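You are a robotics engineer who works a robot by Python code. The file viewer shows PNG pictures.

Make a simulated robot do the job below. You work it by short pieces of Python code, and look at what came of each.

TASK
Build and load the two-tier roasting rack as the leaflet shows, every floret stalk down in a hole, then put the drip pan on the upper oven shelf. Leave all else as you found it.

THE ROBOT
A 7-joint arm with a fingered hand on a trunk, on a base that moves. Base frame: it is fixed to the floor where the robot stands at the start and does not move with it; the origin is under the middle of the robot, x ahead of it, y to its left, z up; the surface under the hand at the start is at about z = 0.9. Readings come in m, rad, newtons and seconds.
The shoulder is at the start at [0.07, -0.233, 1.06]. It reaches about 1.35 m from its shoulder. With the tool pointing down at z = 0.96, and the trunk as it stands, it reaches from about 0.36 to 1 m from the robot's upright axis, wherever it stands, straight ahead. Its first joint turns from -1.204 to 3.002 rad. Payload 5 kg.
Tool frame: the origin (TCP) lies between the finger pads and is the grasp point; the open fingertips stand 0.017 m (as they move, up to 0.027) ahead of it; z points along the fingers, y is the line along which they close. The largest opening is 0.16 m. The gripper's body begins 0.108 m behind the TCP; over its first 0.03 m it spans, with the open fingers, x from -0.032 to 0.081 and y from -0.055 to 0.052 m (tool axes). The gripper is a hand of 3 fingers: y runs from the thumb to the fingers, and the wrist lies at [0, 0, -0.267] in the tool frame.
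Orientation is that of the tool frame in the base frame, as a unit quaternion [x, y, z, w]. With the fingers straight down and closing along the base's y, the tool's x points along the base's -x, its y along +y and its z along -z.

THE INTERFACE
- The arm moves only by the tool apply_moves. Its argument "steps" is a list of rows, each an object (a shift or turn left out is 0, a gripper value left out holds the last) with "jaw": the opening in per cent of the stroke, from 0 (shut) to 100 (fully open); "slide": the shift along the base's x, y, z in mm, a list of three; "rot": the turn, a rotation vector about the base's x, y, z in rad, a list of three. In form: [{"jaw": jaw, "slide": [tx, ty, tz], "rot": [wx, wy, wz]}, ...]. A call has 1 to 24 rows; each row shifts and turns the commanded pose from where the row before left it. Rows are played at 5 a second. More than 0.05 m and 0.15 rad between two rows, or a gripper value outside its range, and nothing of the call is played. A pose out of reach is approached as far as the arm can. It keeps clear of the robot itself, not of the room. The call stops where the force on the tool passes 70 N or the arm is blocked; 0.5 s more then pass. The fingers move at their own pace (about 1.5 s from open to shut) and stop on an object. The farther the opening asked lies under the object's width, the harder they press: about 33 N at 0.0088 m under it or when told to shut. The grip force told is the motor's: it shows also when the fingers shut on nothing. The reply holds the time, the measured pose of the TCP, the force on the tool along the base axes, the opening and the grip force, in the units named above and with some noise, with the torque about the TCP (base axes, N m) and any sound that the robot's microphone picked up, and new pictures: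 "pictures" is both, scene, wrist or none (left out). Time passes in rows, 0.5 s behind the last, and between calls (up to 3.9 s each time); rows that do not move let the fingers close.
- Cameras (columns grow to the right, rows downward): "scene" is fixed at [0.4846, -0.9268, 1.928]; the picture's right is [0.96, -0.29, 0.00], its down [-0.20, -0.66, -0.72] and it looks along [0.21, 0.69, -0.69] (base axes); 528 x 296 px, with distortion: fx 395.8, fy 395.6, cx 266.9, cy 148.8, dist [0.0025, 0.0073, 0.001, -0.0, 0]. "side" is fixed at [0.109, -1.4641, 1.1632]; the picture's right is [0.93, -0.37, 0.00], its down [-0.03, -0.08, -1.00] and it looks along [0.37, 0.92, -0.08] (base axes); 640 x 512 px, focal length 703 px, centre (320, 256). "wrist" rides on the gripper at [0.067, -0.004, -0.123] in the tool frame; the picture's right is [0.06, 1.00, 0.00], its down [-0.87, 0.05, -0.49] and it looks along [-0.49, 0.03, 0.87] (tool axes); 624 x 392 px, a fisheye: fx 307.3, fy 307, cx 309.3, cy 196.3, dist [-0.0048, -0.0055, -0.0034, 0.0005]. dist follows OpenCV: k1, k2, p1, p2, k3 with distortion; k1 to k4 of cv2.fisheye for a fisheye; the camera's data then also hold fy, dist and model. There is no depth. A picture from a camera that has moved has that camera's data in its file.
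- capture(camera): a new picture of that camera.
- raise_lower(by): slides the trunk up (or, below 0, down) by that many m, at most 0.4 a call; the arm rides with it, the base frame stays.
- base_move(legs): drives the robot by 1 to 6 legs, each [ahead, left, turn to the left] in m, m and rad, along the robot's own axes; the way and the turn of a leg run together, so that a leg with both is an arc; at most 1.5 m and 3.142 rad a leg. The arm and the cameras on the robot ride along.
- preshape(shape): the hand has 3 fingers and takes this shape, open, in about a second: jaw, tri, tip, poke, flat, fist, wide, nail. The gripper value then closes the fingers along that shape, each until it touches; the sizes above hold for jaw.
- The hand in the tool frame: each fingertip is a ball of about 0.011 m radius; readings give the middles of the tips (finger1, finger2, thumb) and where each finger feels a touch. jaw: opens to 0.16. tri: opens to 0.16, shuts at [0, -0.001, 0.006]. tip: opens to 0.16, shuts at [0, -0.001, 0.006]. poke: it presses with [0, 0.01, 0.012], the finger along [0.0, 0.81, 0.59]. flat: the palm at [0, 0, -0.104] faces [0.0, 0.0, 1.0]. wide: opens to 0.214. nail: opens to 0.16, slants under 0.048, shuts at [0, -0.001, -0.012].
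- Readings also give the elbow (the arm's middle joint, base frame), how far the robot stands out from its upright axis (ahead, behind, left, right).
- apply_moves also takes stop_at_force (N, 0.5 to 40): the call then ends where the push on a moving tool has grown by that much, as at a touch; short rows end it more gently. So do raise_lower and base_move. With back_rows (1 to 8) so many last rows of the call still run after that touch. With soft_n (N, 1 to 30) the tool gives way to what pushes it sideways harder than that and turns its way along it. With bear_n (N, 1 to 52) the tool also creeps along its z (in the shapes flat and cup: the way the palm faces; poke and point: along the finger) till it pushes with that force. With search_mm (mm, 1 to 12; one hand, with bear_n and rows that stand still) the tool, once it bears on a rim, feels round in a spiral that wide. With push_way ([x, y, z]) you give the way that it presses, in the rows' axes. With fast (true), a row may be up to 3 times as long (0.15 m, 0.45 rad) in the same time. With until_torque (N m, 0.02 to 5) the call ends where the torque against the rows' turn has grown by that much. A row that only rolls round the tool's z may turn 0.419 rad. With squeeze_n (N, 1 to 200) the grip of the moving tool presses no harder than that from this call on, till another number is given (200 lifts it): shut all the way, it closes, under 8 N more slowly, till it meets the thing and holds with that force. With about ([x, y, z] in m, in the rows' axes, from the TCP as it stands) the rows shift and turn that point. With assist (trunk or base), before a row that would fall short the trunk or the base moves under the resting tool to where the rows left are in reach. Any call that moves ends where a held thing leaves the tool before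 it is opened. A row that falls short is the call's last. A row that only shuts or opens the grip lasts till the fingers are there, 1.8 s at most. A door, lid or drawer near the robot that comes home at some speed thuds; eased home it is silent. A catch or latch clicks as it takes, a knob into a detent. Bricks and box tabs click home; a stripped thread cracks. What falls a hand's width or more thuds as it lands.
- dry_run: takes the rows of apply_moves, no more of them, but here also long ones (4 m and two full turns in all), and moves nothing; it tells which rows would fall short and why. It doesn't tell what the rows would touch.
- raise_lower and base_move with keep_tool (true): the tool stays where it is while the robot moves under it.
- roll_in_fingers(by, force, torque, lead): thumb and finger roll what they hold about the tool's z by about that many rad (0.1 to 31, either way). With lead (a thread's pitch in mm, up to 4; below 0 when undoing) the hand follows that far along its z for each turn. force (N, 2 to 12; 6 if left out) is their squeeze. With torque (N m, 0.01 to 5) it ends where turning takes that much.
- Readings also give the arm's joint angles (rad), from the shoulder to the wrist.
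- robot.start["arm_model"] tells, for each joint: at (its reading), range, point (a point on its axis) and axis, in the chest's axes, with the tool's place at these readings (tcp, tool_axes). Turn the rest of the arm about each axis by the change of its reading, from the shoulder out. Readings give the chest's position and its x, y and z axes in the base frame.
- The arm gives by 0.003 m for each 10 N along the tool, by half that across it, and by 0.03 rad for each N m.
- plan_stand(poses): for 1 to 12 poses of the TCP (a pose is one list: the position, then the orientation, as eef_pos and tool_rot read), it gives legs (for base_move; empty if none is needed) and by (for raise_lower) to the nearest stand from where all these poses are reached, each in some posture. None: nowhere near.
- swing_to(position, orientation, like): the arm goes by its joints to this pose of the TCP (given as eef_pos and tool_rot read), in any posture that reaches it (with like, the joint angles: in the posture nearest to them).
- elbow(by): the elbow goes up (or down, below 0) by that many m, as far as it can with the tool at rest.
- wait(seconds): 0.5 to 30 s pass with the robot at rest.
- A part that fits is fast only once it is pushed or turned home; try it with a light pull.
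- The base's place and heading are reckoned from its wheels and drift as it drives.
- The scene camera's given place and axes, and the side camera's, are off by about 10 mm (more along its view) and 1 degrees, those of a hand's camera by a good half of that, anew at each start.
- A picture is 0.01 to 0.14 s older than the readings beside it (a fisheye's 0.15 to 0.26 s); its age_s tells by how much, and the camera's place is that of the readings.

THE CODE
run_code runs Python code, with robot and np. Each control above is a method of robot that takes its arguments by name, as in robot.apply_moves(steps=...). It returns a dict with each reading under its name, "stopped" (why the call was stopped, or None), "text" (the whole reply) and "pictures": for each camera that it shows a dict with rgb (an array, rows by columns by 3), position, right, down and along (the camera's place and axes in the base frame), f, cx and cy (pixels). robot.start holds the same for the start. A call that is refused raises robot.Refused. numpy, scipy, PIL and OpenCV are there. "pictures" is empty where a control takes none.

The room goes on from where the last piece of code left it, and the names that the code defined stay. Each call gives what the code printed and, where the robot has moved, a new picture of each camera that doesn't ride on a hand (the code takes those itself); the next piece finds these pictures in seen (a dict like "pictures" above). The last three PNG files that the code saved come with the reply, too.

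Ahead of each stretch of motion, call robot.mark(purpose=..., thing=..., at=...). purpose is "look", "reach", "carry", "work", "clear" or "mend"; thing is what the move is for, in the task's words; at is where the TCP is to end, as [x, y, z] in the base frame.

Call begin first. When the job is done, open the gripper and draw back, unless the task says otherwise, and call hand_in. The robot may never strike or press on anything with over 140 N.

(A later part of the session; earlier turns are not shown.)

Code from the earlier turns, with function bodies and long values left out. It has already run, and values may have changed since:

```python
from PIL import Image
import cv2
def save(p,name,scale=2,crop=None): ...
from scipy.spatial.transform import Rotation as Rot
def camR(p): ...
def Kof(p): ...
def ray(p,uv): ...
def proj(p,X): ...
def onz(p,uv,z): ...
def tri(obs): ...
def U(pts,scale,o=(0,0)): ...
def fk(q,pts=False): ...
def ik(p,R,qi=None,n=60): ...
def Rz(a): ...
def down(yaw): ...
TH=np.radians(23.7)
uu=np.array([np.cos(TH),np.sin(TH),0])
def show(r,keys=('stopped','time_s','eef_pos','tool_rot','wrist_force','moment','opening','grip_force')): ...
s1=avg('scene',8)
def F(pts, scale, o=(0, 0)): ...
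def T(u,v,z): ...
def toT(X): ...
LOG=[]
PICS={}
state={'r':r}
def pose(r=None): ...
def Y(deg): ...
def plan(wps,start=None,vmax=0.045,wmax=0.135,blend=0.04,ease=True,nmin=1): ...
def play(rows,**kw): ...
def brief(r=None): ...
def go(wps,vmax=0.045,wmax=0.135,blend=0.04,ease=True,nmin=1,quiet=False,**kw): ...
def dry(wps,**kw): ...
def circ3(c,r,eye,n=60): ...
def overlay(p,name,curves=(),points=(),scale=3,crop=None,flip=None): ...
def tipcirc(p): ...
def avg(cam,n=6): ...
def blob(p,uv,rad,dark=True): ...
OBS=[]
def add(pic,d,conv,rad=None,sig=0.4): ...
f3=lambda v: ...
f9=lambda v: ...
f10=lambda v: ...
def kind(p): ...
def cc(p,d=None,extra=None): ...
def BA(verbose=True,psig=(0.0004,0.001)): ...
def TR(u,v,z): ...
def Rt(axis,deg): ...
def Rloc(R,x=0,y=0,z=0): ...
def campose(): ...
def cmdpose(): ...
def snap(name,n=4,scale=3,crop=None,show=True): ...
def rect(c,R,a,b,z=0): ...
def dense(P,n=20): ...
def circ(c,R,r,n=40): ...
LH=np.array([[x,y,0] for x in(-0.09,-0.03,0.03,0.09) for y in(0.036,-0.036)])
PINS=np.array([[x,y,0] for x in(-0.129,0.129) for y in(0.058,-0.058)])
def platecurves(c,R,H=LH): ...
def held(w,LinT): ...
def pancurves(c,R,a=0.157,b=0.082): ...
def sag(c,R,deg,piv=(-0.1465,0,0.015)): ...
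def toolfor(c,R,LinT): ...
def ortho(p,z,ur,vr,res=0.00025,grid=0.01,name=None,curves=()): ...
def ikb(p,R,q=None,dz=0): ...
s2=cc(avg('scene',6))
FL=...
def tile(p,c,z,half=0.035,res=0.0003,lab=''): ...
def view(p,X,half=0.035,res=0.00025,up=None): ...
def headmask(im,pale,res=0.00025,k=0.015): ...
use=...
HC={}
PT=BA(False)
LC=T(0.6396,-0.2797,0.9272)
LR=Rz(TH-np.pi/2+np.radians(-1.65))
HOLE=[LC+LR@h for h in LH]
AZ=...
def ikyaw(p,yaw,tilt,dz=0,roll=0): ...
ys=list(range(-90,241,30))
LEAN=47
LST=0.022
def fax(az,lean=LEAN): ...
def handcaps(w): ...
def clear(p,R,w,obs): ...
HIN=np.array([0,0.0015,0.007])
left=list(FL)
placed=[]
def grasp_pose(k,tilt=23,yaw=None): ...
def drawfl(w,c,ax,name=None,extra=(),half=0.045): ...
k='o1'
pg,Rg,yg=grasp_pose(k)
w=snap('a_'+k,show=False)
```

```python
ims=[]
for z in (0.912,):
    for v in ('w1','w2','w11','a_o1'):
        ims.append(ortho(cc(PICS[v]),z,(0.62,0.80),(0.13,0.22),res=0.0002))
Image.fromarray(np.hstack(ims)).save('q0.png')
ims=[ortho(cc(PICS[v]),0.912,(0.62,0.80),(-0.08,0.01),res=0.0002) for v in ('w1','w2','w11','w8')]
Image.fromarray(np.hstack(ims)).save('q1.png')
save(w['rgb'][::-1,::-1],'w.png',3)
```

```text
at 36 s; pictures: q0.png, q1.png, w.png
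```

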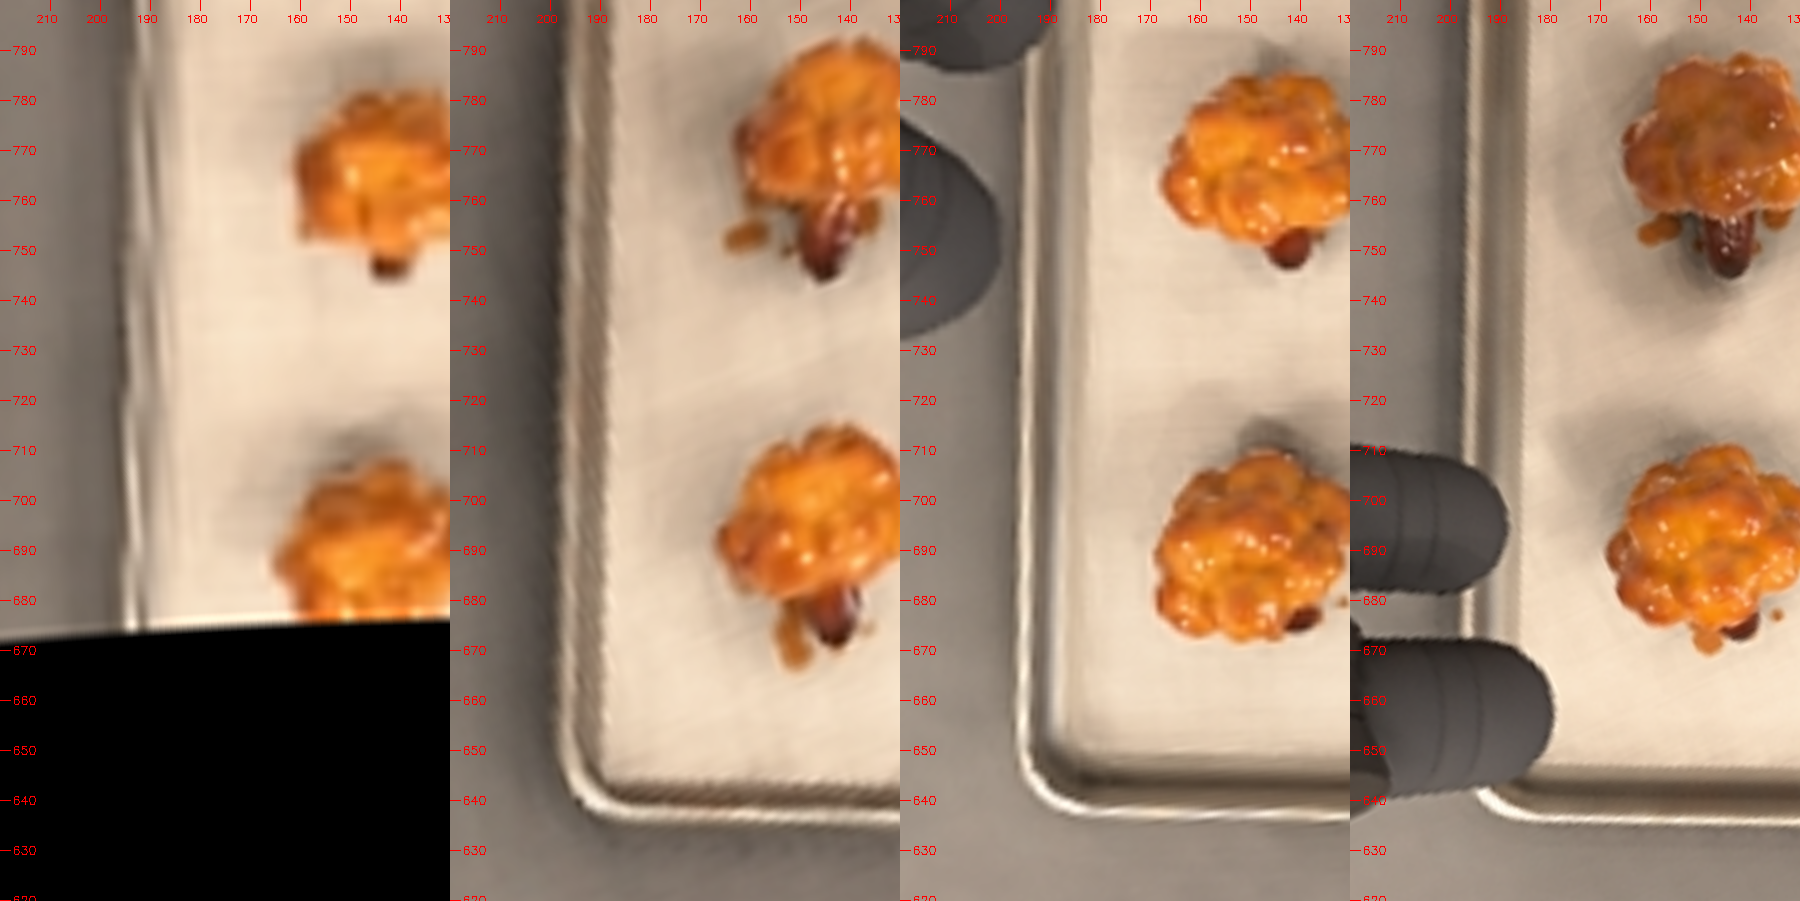

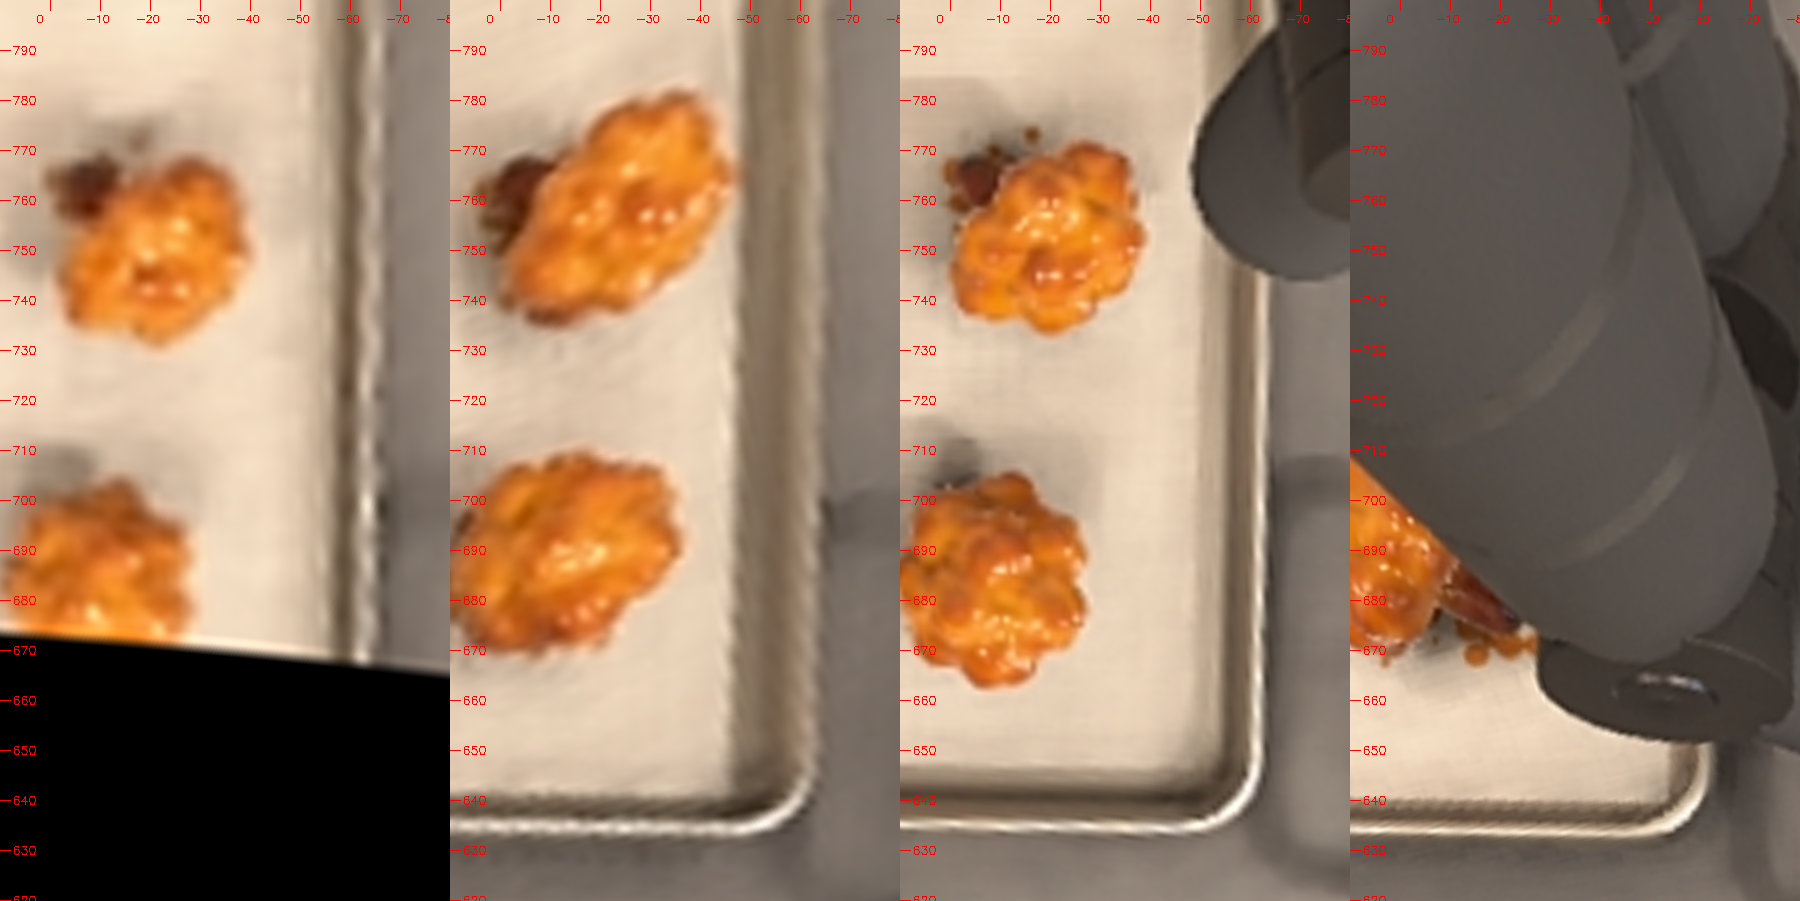

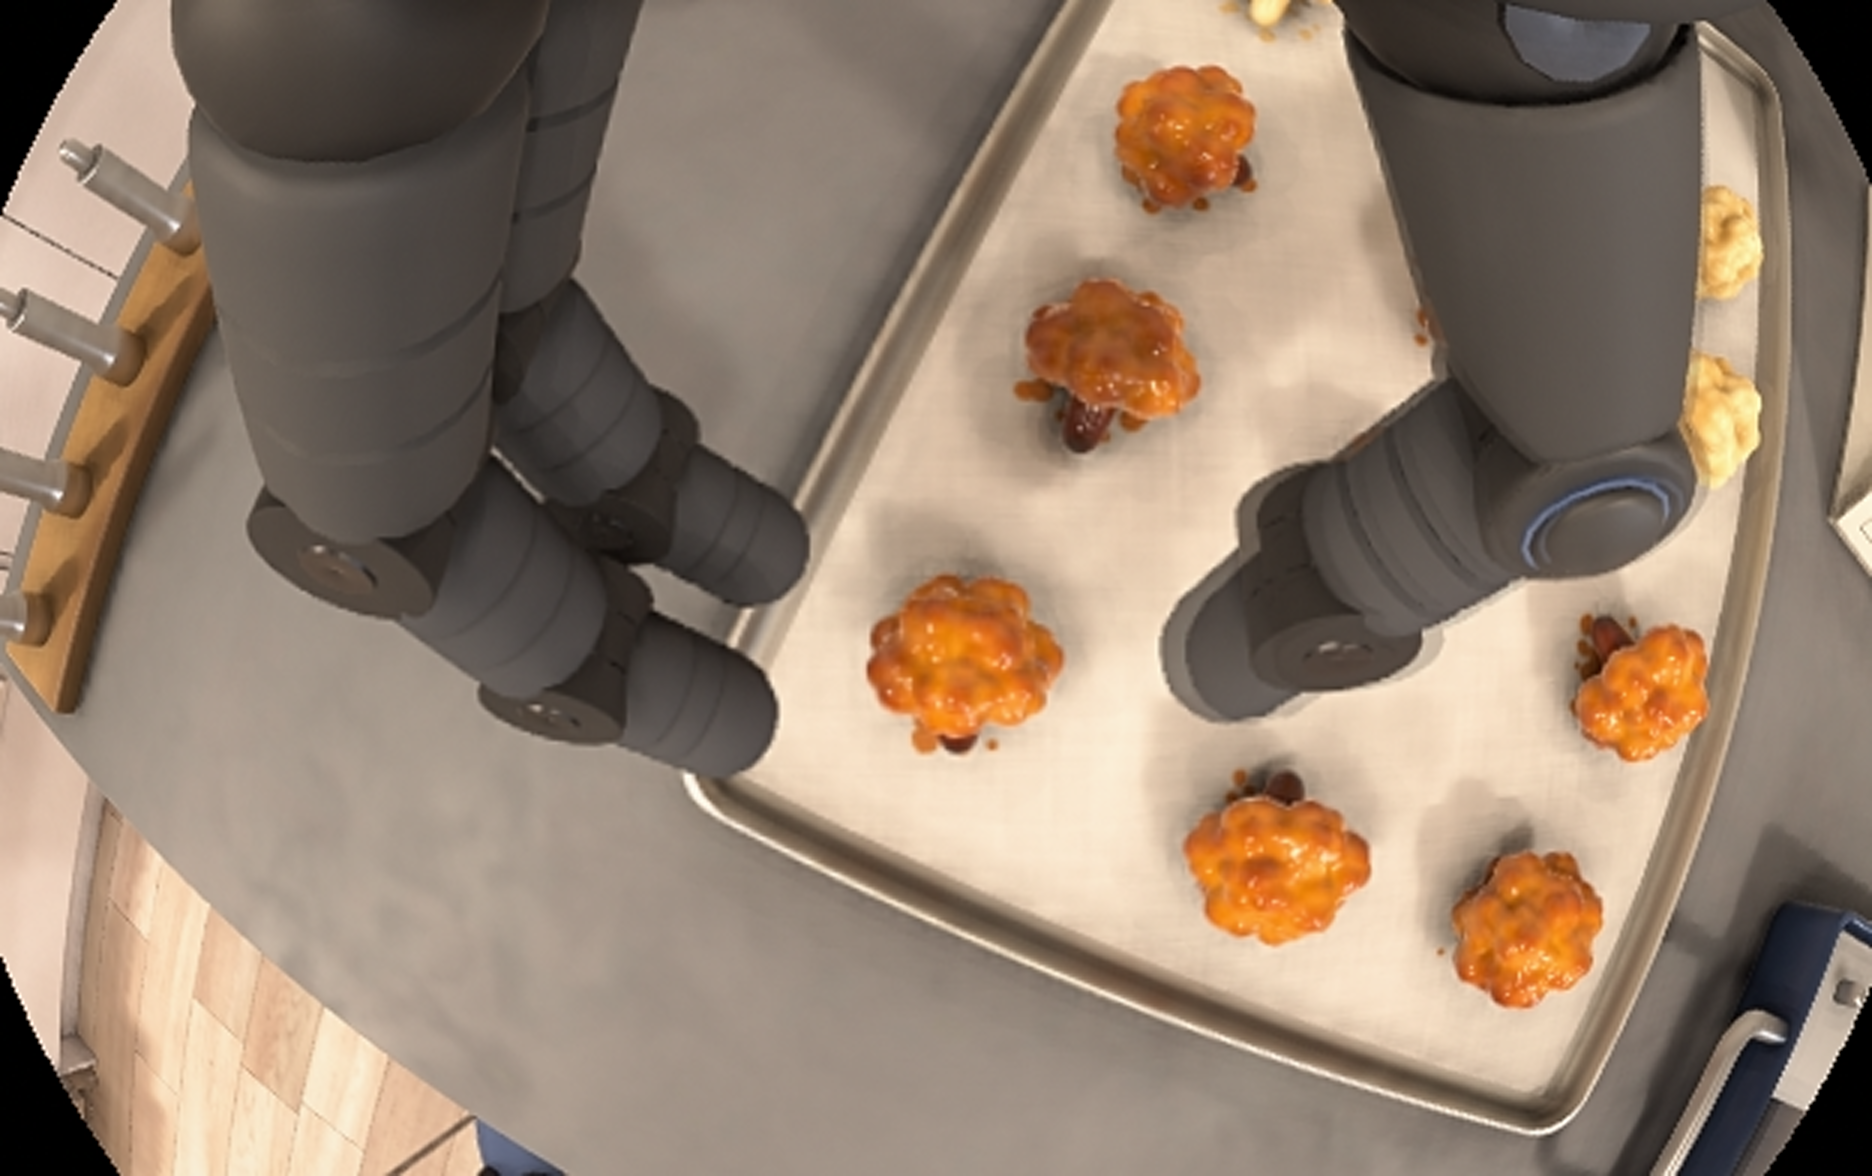

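```python
RIM=[(x,0.003) for x in dense(np.array([T(0.638,0.195,0.9105),T(1.024,0.190,0.9105),T(1.021,-0.066,0.9105),T(0.635,-0.062,0.9105),T(0.638,0.195,0.9105)]),80)]
state['cmd']=campose(); TRK=[]
def cmdpose(): return state['cmd']
def play(rows,**kw):
    n=len(rows); k=int(np.ceil(n/24)); i=0
    for c in range(k):
        m=int(np.ceil((n-i)/(k-c))); part=rows[i:i+m]; r=robot.apply_moves(steps=part,**kw); i+=m; state['r']=r; LOG.append(r)
        p,R=state['cmd']
        for row in part:
            p=p+np.array(row.get('slide',[0,0,0]))/1000; R=Rot.from_rotvec(row.get('rot',[0,0,0])).as_matrix()@R
        if r['stopped'] or kw.get('bear_n') or kw.get('soft_n'):
            p1,R1=pose(); p2,R2=campose(); state['cmd']=((p1+p2)/2,Rot.from_matrix([R1,R2]).mean().as_matrix())
            if r['stopped']: break
        else: state['cmd']=(p,R)
    return r
def trk():
    p,R=campose(); c=state['cmd']; e=(toT(p-c[0])*1000).round(1); a=np.degrees(toT(Rot.from_matrix(R@c[1].T).as_rotvec())).round(2); TRK.append((toT(p),e,a)); print('    cam-cmd mm',e,'deg',a); return p-c[0]
def obsF(k): return [(HC[j],0.0195) for j in left if j!=k]+RIM
pg2=pg+Rg@[0,-0.001,0]+[0,0,0.001]
print(clear(pg2,Rg,0.044,obsF(k)))
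r=go([(pg2+[0,0,0.03],Rg,0.044),(pg2,Rg,0.044)],vmax=0.02); trk()
wb=snap('b_'+k,show=False,n=2)
r=play([{'jaw':0}],squeeze_n=6); state['jaw']=0; brief(); trk()
wc=snap('c_'+k,show=False,n=2)
Image.fromarray(np.hstack([drawfl(x,HC[k],fax(AZ[k]),extra=tipcirc(x)) for x in (wb,wc)])).save('q0.png')
```

```text
-0.001214935181690237
t 37.0 uvz [0.6955 0.1454 0.9289] F [0.7, -0.5, 1.8] M [0.04, 0.05, 0.01] open 0.0437 grip 0.1 q [1.778, 0.225, -2.248, 1.627, -1.169, 0.497, 0.935] 
    ['touch: [-, [-0.0208, 0.0313, 0.018], -]', "joints allow a turn about the tool's z of: [2.094, -4.014]"]
    err mm [-0.2 -0.9  0.5] deg [-0.01  0.1   0.3 ] rows 4
    cam-cmd mm [ 1.5 -0.2  0.1] deg [0.11 0.01 0.29]
t 38.0 uvz [0.696  0.1456 0.9302] F [-0.2, 0.6, 3.2] M [0.15, 0.03, 0.01] open 0.0321 grip 1.3 q [1.778, 0.225, -2.248, 1.627, -1.169, 0.499, 0.935] 
    ['mean force: [-0.13, 0.19, 2.16]', 'touch: [-, [-0.0197, 0.0233, 0.0168], [-0.0015, -0.0191, 0.009]]', "joints allow a turn about the tool's z of: [2.094, -4.014]"]
    cam-cmd mm [0.2 0.7 0.5] deg [0.1  0.01 0.28]
at 38 s; pictures: scene, side, q0.png
```

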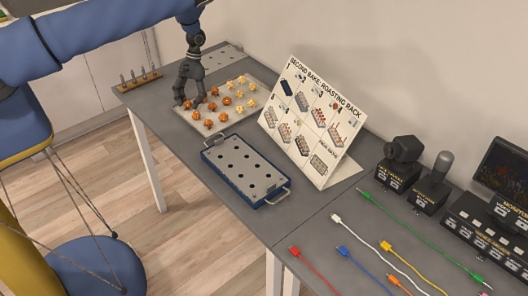

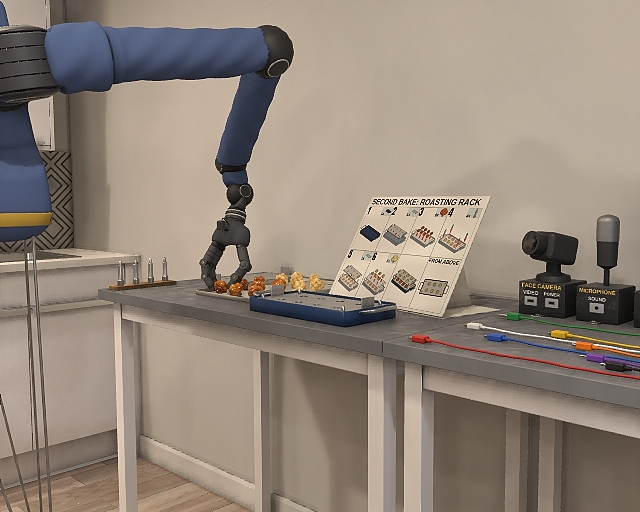

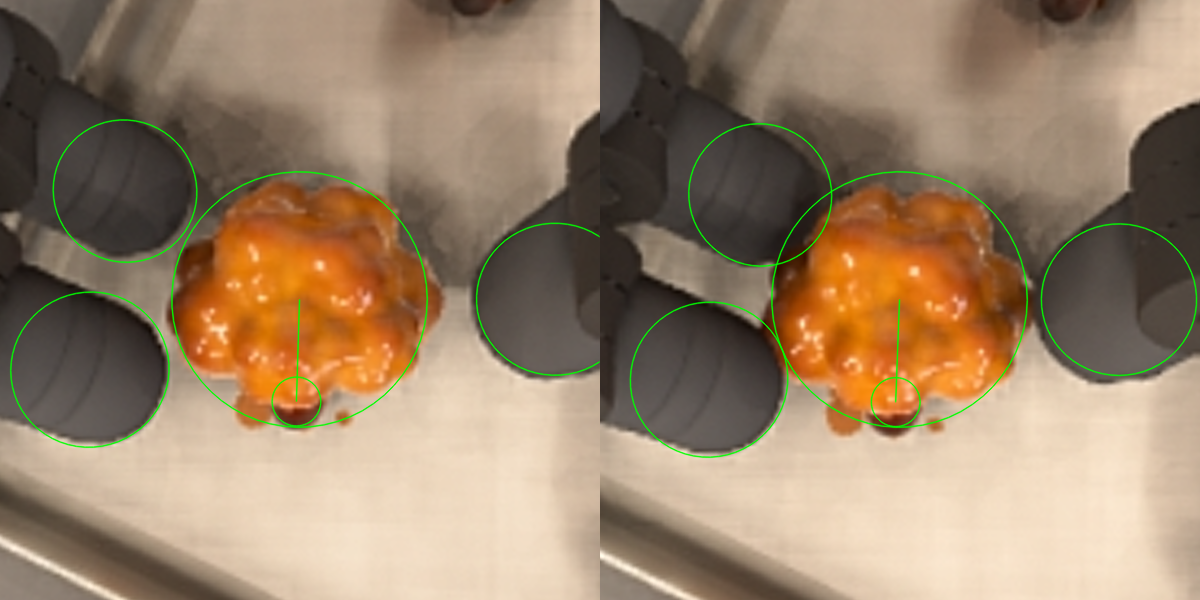

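```python
r=play([{'jaw':0},{'jaw':0,'slide':[0,0,1.5]}]); brief()
wc=snap('c_'+k,show=False,n=2)
def inhand(w,k): return (HC[k]-w['tcp'])@w['R'],fax(AZ[k])@w['R']
hc,ha=inhand(wb,k); print(hc,ha)
def place_pose(hc,ha,hole,yaw,h):
    """tool pose with the stalk straight down and its tip ball h above the hole"""
    R=Y(yaw); a=R@ha; ax=np.cross(a,[0,0,-1.]); R=Rot.from_rotvec(ax/np.linalg.norm(ax)*np.arccos(-a[2])).as_matrix()@R
    return hole+[0,0,h]-R@(hc+ha*LST),R
robot.mark(purpose='carry',thing='glazed floret 1 to its hole',at=list(HOLE[0]+[0,0,0.025]))
pp,Rp=place_pose(hc,ha,HOLE[0],55,0.012)
p,R=cmdpose()
r=go([(p+[0,0,0.06],R),(pp+[0,0,0.035],Rp),(pp,Rp)]); trk()
wd=snap('d_'+k,show=False)
def held_view(w,hc,ha,hole,name='q0.png',fixed=True):
    c=w['tcp']+w['R']@hc; a=w['R']@ha; ex=[circ(hole,np.eye(3),0.009),np.array([hole,hole+[0,0,0.012]])]
    ims=[drawfl(w,c,a,extra=ex)]
    if fixed:
        for cam in('side','scene'):
            p=cc(avg(cam,4)); ims.append(drawfl(p,c,a,extra=ex)[::-1,::-1])
    Image.fromarray(np.hstack(ims)).save(name)
held_view(wd,hc,ha,HOLE[0]); save(wd['rgb'][::-1,::-1],'w.png',2)
```

```text
t 39.2 uvz [0.6954 0.1445 0.9307] F [-0.3, -0.1, -0.2] M [0.01, -0.01, -0.03] open 0.0311 grip 5.5 q [1.78, 0.227, -2.248, 1.632, -1.171, 0.497, 0.937] 
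    ['touch: [[0.0102, 0.0197, 0.0069], [-0.0096, 0.0171, 0.0086], [-0.0015, -0.0188, 0.009]]', "joints allow a turn about the tool's z of: [2.094, -4.014]"]
[0.0008 0.0033 0.0085] [0.4072 0.0025 0.9133]
t 42.1 uvz [ 0.6792 -0.1965  0.9703] F [0.6, 0.6, -0.2] M [-0.04, -0.01, 0.0] open 0.0304 grip 5.8 q [1.981, 1.272, -2.346, 2.042, -0.775, 0.033, -0.258] 
    ['touch: [[0.0098, 0.0173, 0.007], [-0.0083, 0.0168, 0.0083], [-0.0012, -0.0192, 0.0089]]', "joints allow a turn about the tool's z of: [3.316, -2.618]"]
    err mm [-0.1 -1.6  1. ] deg [-0.15  0.01 -0.07] rows 12
    cam-cmd mm [-0.4 -1.6  0.8] deg [-0.1   0.06  0.06]
at 42 s; pictures: scene, side, q0.png, w.png
```

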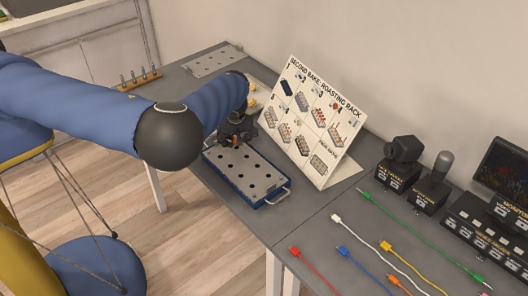

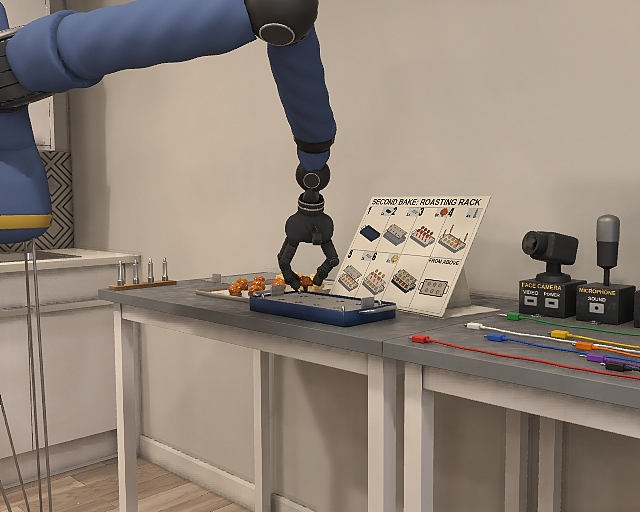

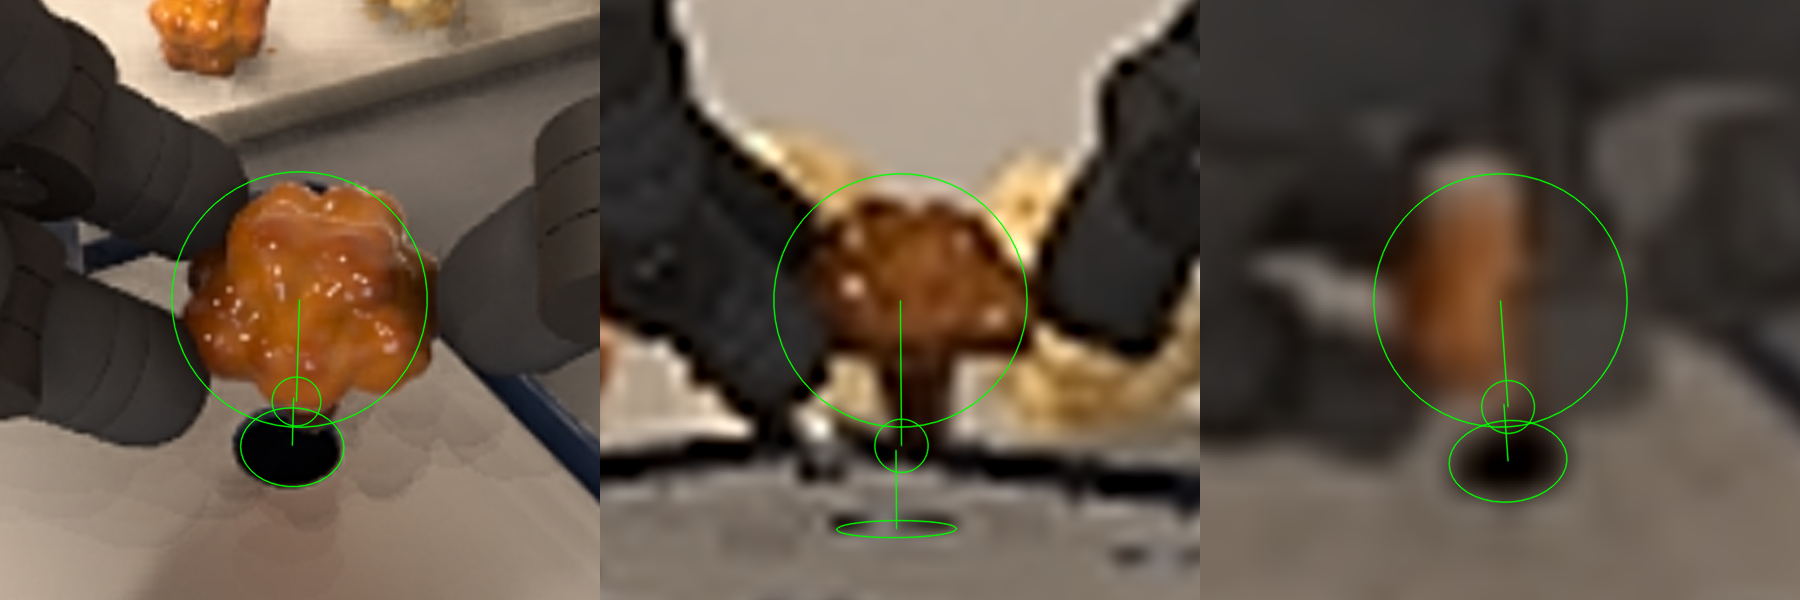

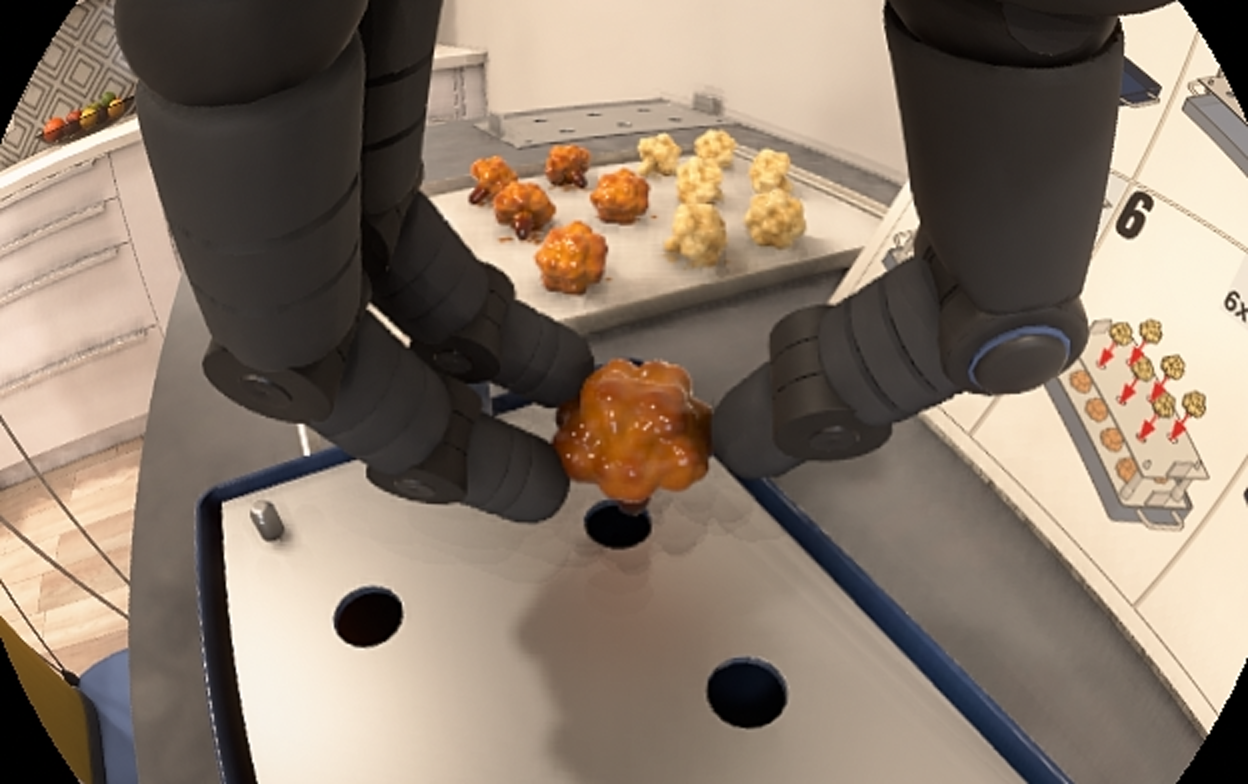

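```python
def lowest(p,R,tips=None):
    tips=np.array(tips if tips is not None else state['r']['fingertips']); return (p+tips@R.T)[:,2].min()-0.011
p,R=cmdpose(); pm,Rm=campose(); dz=lowest(pm,Rm)-LC[2]; print(dz)
sh=R[:,1]*0.0035; sh[2]=0
r=go([(p+sh+[0,0,-0.005],R),(p+sh+[0,0,-dz+0.0015],R)],vmax=0.006,ease=False,blend=0.003,stop_at_force=2.5); trk()
we=snap('e_'+k,show=False,n=2); hc2=hc+[0,-0.0025,0]
held_view(we,hc2,ha,HOLE[0])
```

```text
0.020098754989233192
t 43.6 uvz [ 0.6763 -0.1946  0.9552] F [0.6, -0.9, 1.0] M [-0.01, 0.02, -0.01] open 0.0299 grip 5.4 q [1.892, 1.288, -2.262, 2.039, -0.784, 0.016, -0.276] STOP:stopped in row 4: the force on the tool changed by as much as was asked; the commanded pose now lies on the row's line, as far along as the tool got
    ['touch: [[0.0132, 0.0196, 0.0099], [-0.0079, 0.0176, 0.0078], [-0.0003, -0.0193, 0.0088]]', "joints allow a turn about the tool's z of: [3.316, -2.618]", "stopped in row 4: the force on the tool changed by as much as was asked; the commanded pose now lies on the row's line, as far along as the tool got"]
    err mm [-0.1 -1.7  4.5] deg [0.11 0.05 0.03] rows 4
    cam-cmd mm [-0.2 -0.  -0.8] deg [-0.    0.01 -0.03]
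at 44 s; pictures: scene, side, q0.png
```

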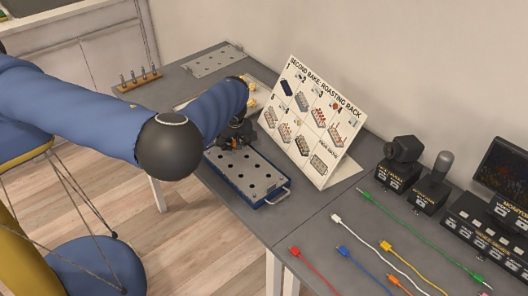

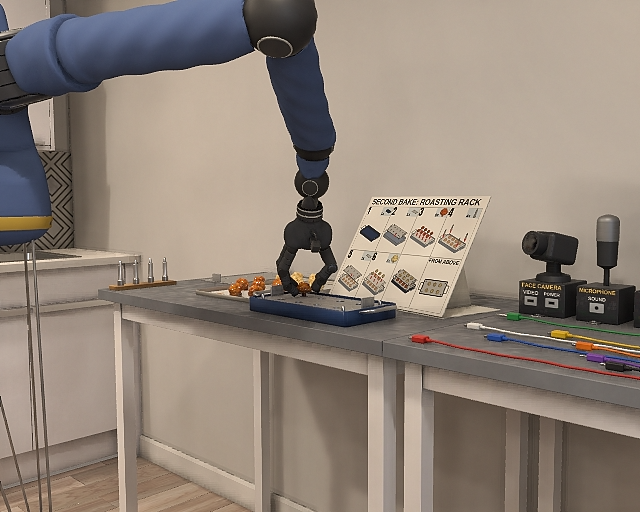

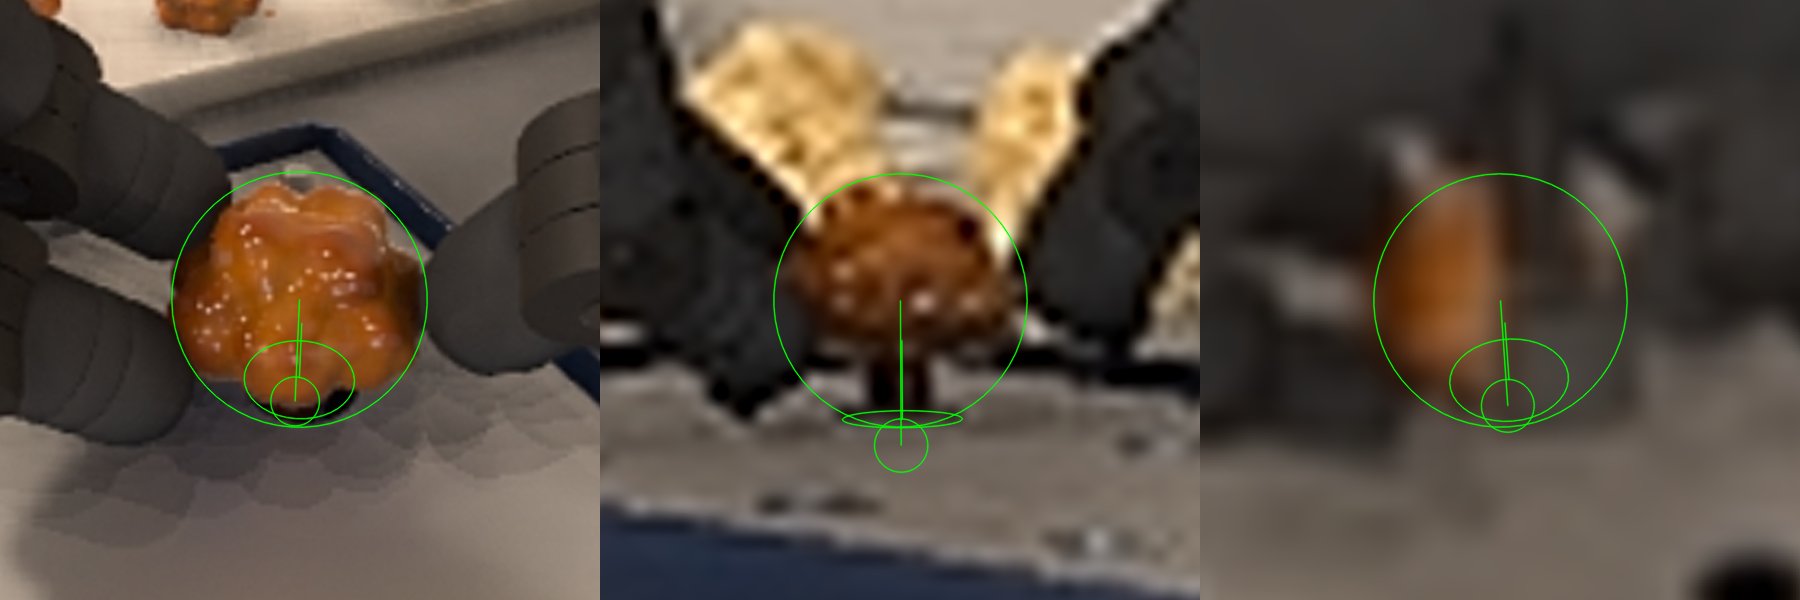

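```python
def release(w=0.044):
    robot.mark(purpose='clear',thing='floret',at=list(state['cmd'][0]+[0,0,0.05]))
    r=play([{'jaw':w/0.16*100,'slide':[0,0,0.8]},{'jaw':w/0.16*100}]); state['jaw']=w; return r
HIN=np.array([0,0.0015,0.0095])
def approach(k,tilt=23,w=0.046,yaw=None,off=(0,0,0),h=0.045,via=0.06):
    pg,Rg,y=grasp_pose(k,tilt,yaw); pg=pg+Rg@np.array(off); p,R=cmdpose()
    robot.mark(purpose='reach',thing=('glazed' if k[0]=='o' else 'pale')+' floret',at=list(pg))
    top=max(p[2]+via,pg[2]+h+0.02)
    mid=pg+(p-pg)*0.12; mid[2]=max(pg[2]+h+0.03,top-0.01)
    r=go([(np.r_[p[:2],top],R,None),(mid,Rg,w),(pg+[0,0,h],Rg,w)]); trk()
    wa=snap('a_'+k,show=False,n=3); state['g']=(pg,Rg,w)
    print('clear',round(clear(pg,Rg,w,obsF(k))*1000,1))
    return drawfl(wa,HC[k],fax(AZ[k]))
def rackview():
    return cv2.resize(avg('scene',3)['rgb'][125:215,195:300],None,fx=600/90,fy=600/90,interpolation=cv2.INTER_CUBIC)[:600]
release(); brief()
wf=snap('f_'+k,show=False,n=2); im0=drawfl(wf,HOLE[0]+[0,0,0.008],np.array([0,0,-1.]))
left.remove(k); placed.append(0)
k='o4'; im1=approach(k)
Image.fromarray(np.hstack([im0,im1,rackview()])).save('q0.png')
```

```text
t 44.9 uvz [ 0.6759 -0.1945  0.9547] F [0.0, 0.6, -0.4] M [-0.05, 0.02, -0.01] open 0.0433 grip 0.0 q [1.894, 1.29, -2.25, 2.044, -0.796, 0.017, -0.271] 
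    ["joints allow a turn about the tool's z of: [3.316, -2.618]"]
t 48.0 uvz [0.769  0.1432 0.9755] F [-0.4, -0.2, -0.9] M [0.0, -0.05, 0.0] open 0.0452 grip 0.0 q [1.759, 0.284, -2.136, 1.449, -1.272, 0.597, 1.089] 
    ["joints allow a turn about the tool's z of: [1.92, -4.189]"]
    err mm [-0.8  1.   0.5] deg [-0.21  0.06  0.24] rows 13
    cam-cmd mm [-1.2  1.5  0.3] deg [-0.22  0.04  0.08]
clear 2.7
at 48 s; pictures: scene, side, q0.png
```

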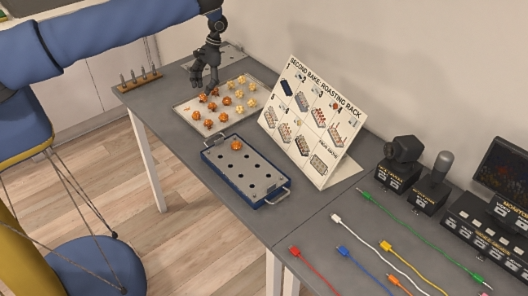

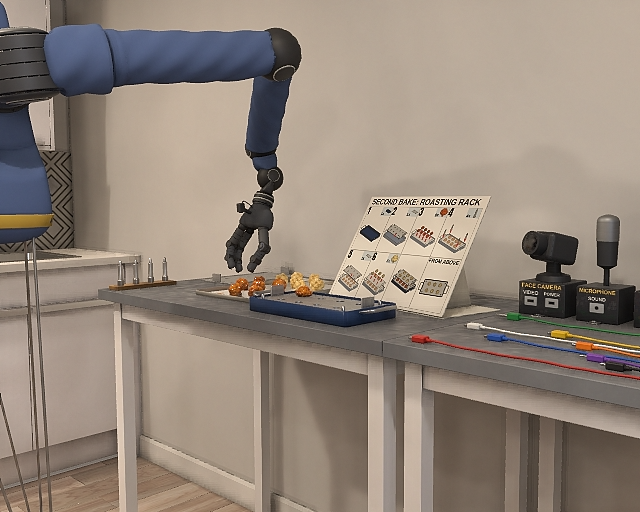

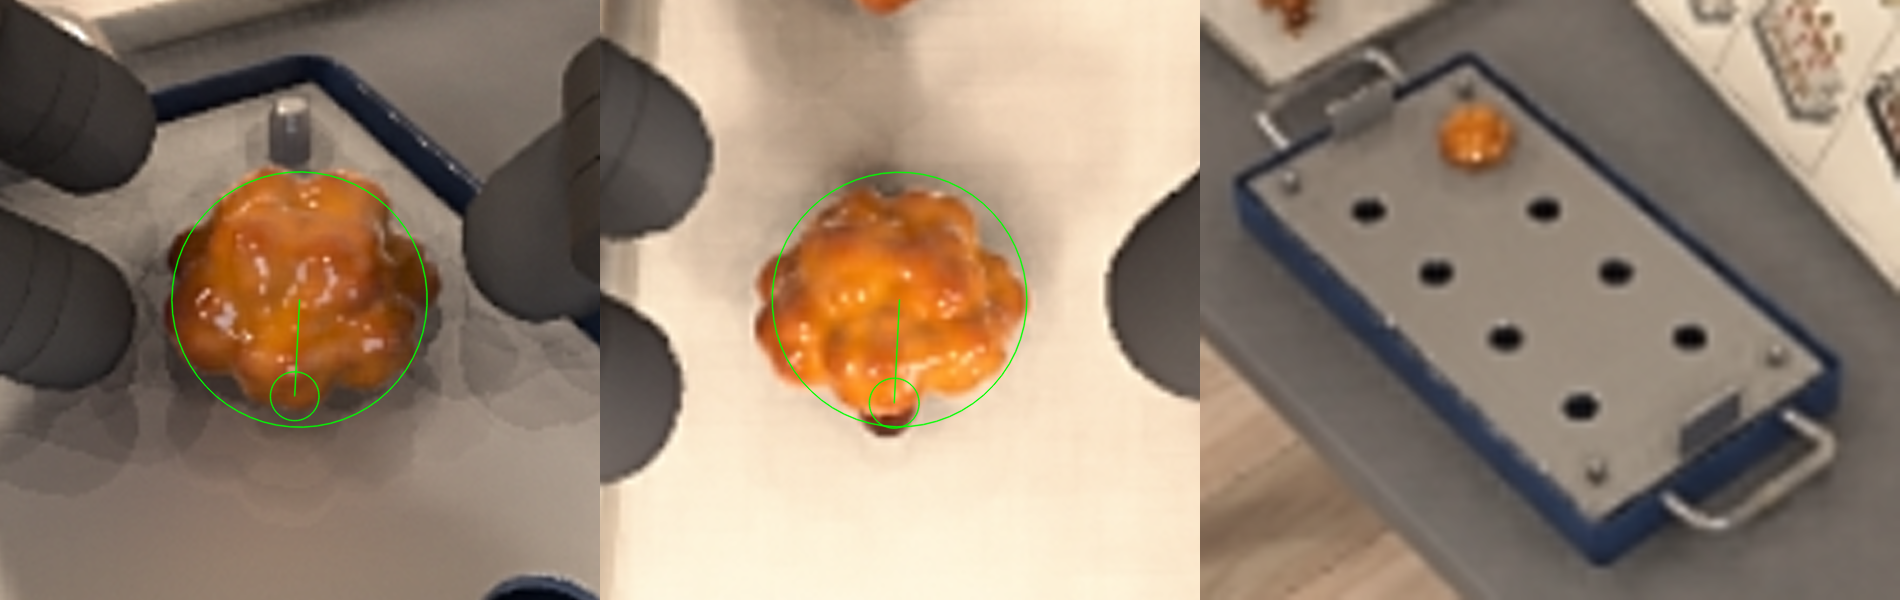

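```python
HCI=np.array([0.001,0.0005,0.0095]); HAI=np.array([np.sin(np.radians(24)),0,np.cos(np.radians(24))])
def rackobs(C=None,holes=None,pins=True):
    C=LC if C is None else C; holes=HOLE if holes is None else holes
    ob=[(holes[i]+[0,0,0.008],0.019) for i in placed]
    for s in(-1,1):
        ob+=[(C+LR@[s*0.1465,y,z],0.003) for y in np.linspace(-0.018,0.018,7) for z in(0.012,0.022)]
    ob+=[(C+LR@(h+[0,0,0.009]),0.004) for h in PINS]
    if pins: ob+=[(x,0.002) for x in dense(rect(C,LR,0.156,0.081,0.004),60)]
    return ob
def yawscan(hole,ys=range(-90,230,10),ha=None,**kw):
    out={}
    for y in ys:
        pp,Rp=place_pose(HCI,HAI if ha is None else ha,hole,y,-0.004); out[y]=round(float(clear(pp,Rp,0.043,rackobs(**kw)))*1000)
    return out
def pick(k,shift=(0,0),sq=6):
    pg,Rg,w=state['g']; d=T(shift[0],shift[1],0)/1000; HC[k]=HC[k]+d; pg=pg+d
    e=campose()[0]-cmdpose()[0]; pg=pg-0.6*e
    r=go([(pg,Rg,w)],vmax=0.02,quiet=True)
    wb=snap('b_'+k,show=False,n=1)
    r=play([{'jaw':0},{'jaw':0},{'jaw':0}],squeeze_n=sq); state['jaw']=0; brief()
    hc,ha=inhand(wb,k); hc[1]=HCI[1]; state['h']=(hc,ha); print(hc,ha); return hc,ha
def carry(k,hole,yaw,h=0.012,via=0.06):
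    hc,ha=state['h']; robot.mark(purpose='carry',thing=('glazed' if k[0]=='o' else 'pale')+' floret to its hole',at=list(hole+[0,0,0.028]))
    pp,Rp=place_pose(hc,ha,hole,yaw,h); p,R=cmdpose(); top=max(p[2]+via,pp[2]+0.03)
    mid=pp+(p-pp)*0.05; mid[2]=pp[2]+0.04
    r=go([(np.r_[p[:2],top],R),(mid,Rp),(pp,Rp)]); trk()
    wd=snap('d_'+k,show=False,n=3); held_view(wd,hc,ha,hole); state['hole']=hole
print(yawscan(HOLE[1])); print(yawscan(HOLE[2]))
pick('o4',(0,1.2))
carry('o4',HOLE[1],35)
```

```text
{-90: 7, -80: 8, -70: 4, -60: -2, -50: -5, -40: -6, -30: -1, -20: 5, -10: 0, 0: -4, 10: -3, 20: 0, 30: 6, 40: 4, 50: 2, 60: 2, 70: 2, 80: 2, 90: 4, 100: 6, 110: 9, 120: 12, 130: 13, 140: 14, 150: 12, 160: 9, 170: 8, 180: 9, 190: 6, 200: 2, 210: 1, 220: 3}
{-90: 4, -80: 6, -70: 9, -60: 7, -50: 1, -40: -5, -30: -9, -20: -9, -10: -5, 0: 1, 10: 2, 20: 1, 30: 2, 40: 5, 50: 9, 60: 10, 70: 9, 80: 8, 90: 8, 100: 8, 110: 9, 120: 10, 130: 13, 140: 12, 150: 7, 160: 3, 170: 0, 180: -1, 190: 0, 200: 3, 210: 6, 220: 4}
t 50.4 uvz [0.7688 0.142  0.9312] F [-1.0, -0.2, 0.2] M [0.02, 0.0, -0.01] open 0.0299 grip 4.5 q [1.712, 0.271, -2.162, 1.419, -1.23, 0.571, 1.086] 
    ['mean force: [-0.18, 0.18, 0.35]', 'touch: [[0.0094, 0.0179, 0.0068], [-0.0089, 0.0162, 0.0083], [-0.0014, -0.0189, 0.0102]]', "joints allow a turn about the tool's z of: [1.92, -4.189]"]
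[-0.0001  0.0005  0.0103] [0.4075 0.0039 0.9132]
t 53.5 uvz [ 0.6046 -0.1927  0.9706] F [0.1, 0.9, 0.3] M [-0.04, -0.01, 0.0] open 0.0298 grip 6.1 q [1.95, 1.426, -2.274, 2.271, -0.862, -0.244, 0.101] 
    ['touch: [[0.0094, 0.0175, 0.0063], [-0.0087, 0.0177, 0.0075], [-0.0008, -0.0181, 0.0093]]', "joints allow a turn about the tool's z of: [2.793, -2.967]"]
    err mm [ 1.7 -1.2  0.1] deg [-0.25 -0.31 -0.15] rows 12
    cam-cmd mm [-0.7 -1.2 -0.3] deg [-0.33 -0.05 -0.17]
at 54 s; pictures: scene, side, q0.png
```

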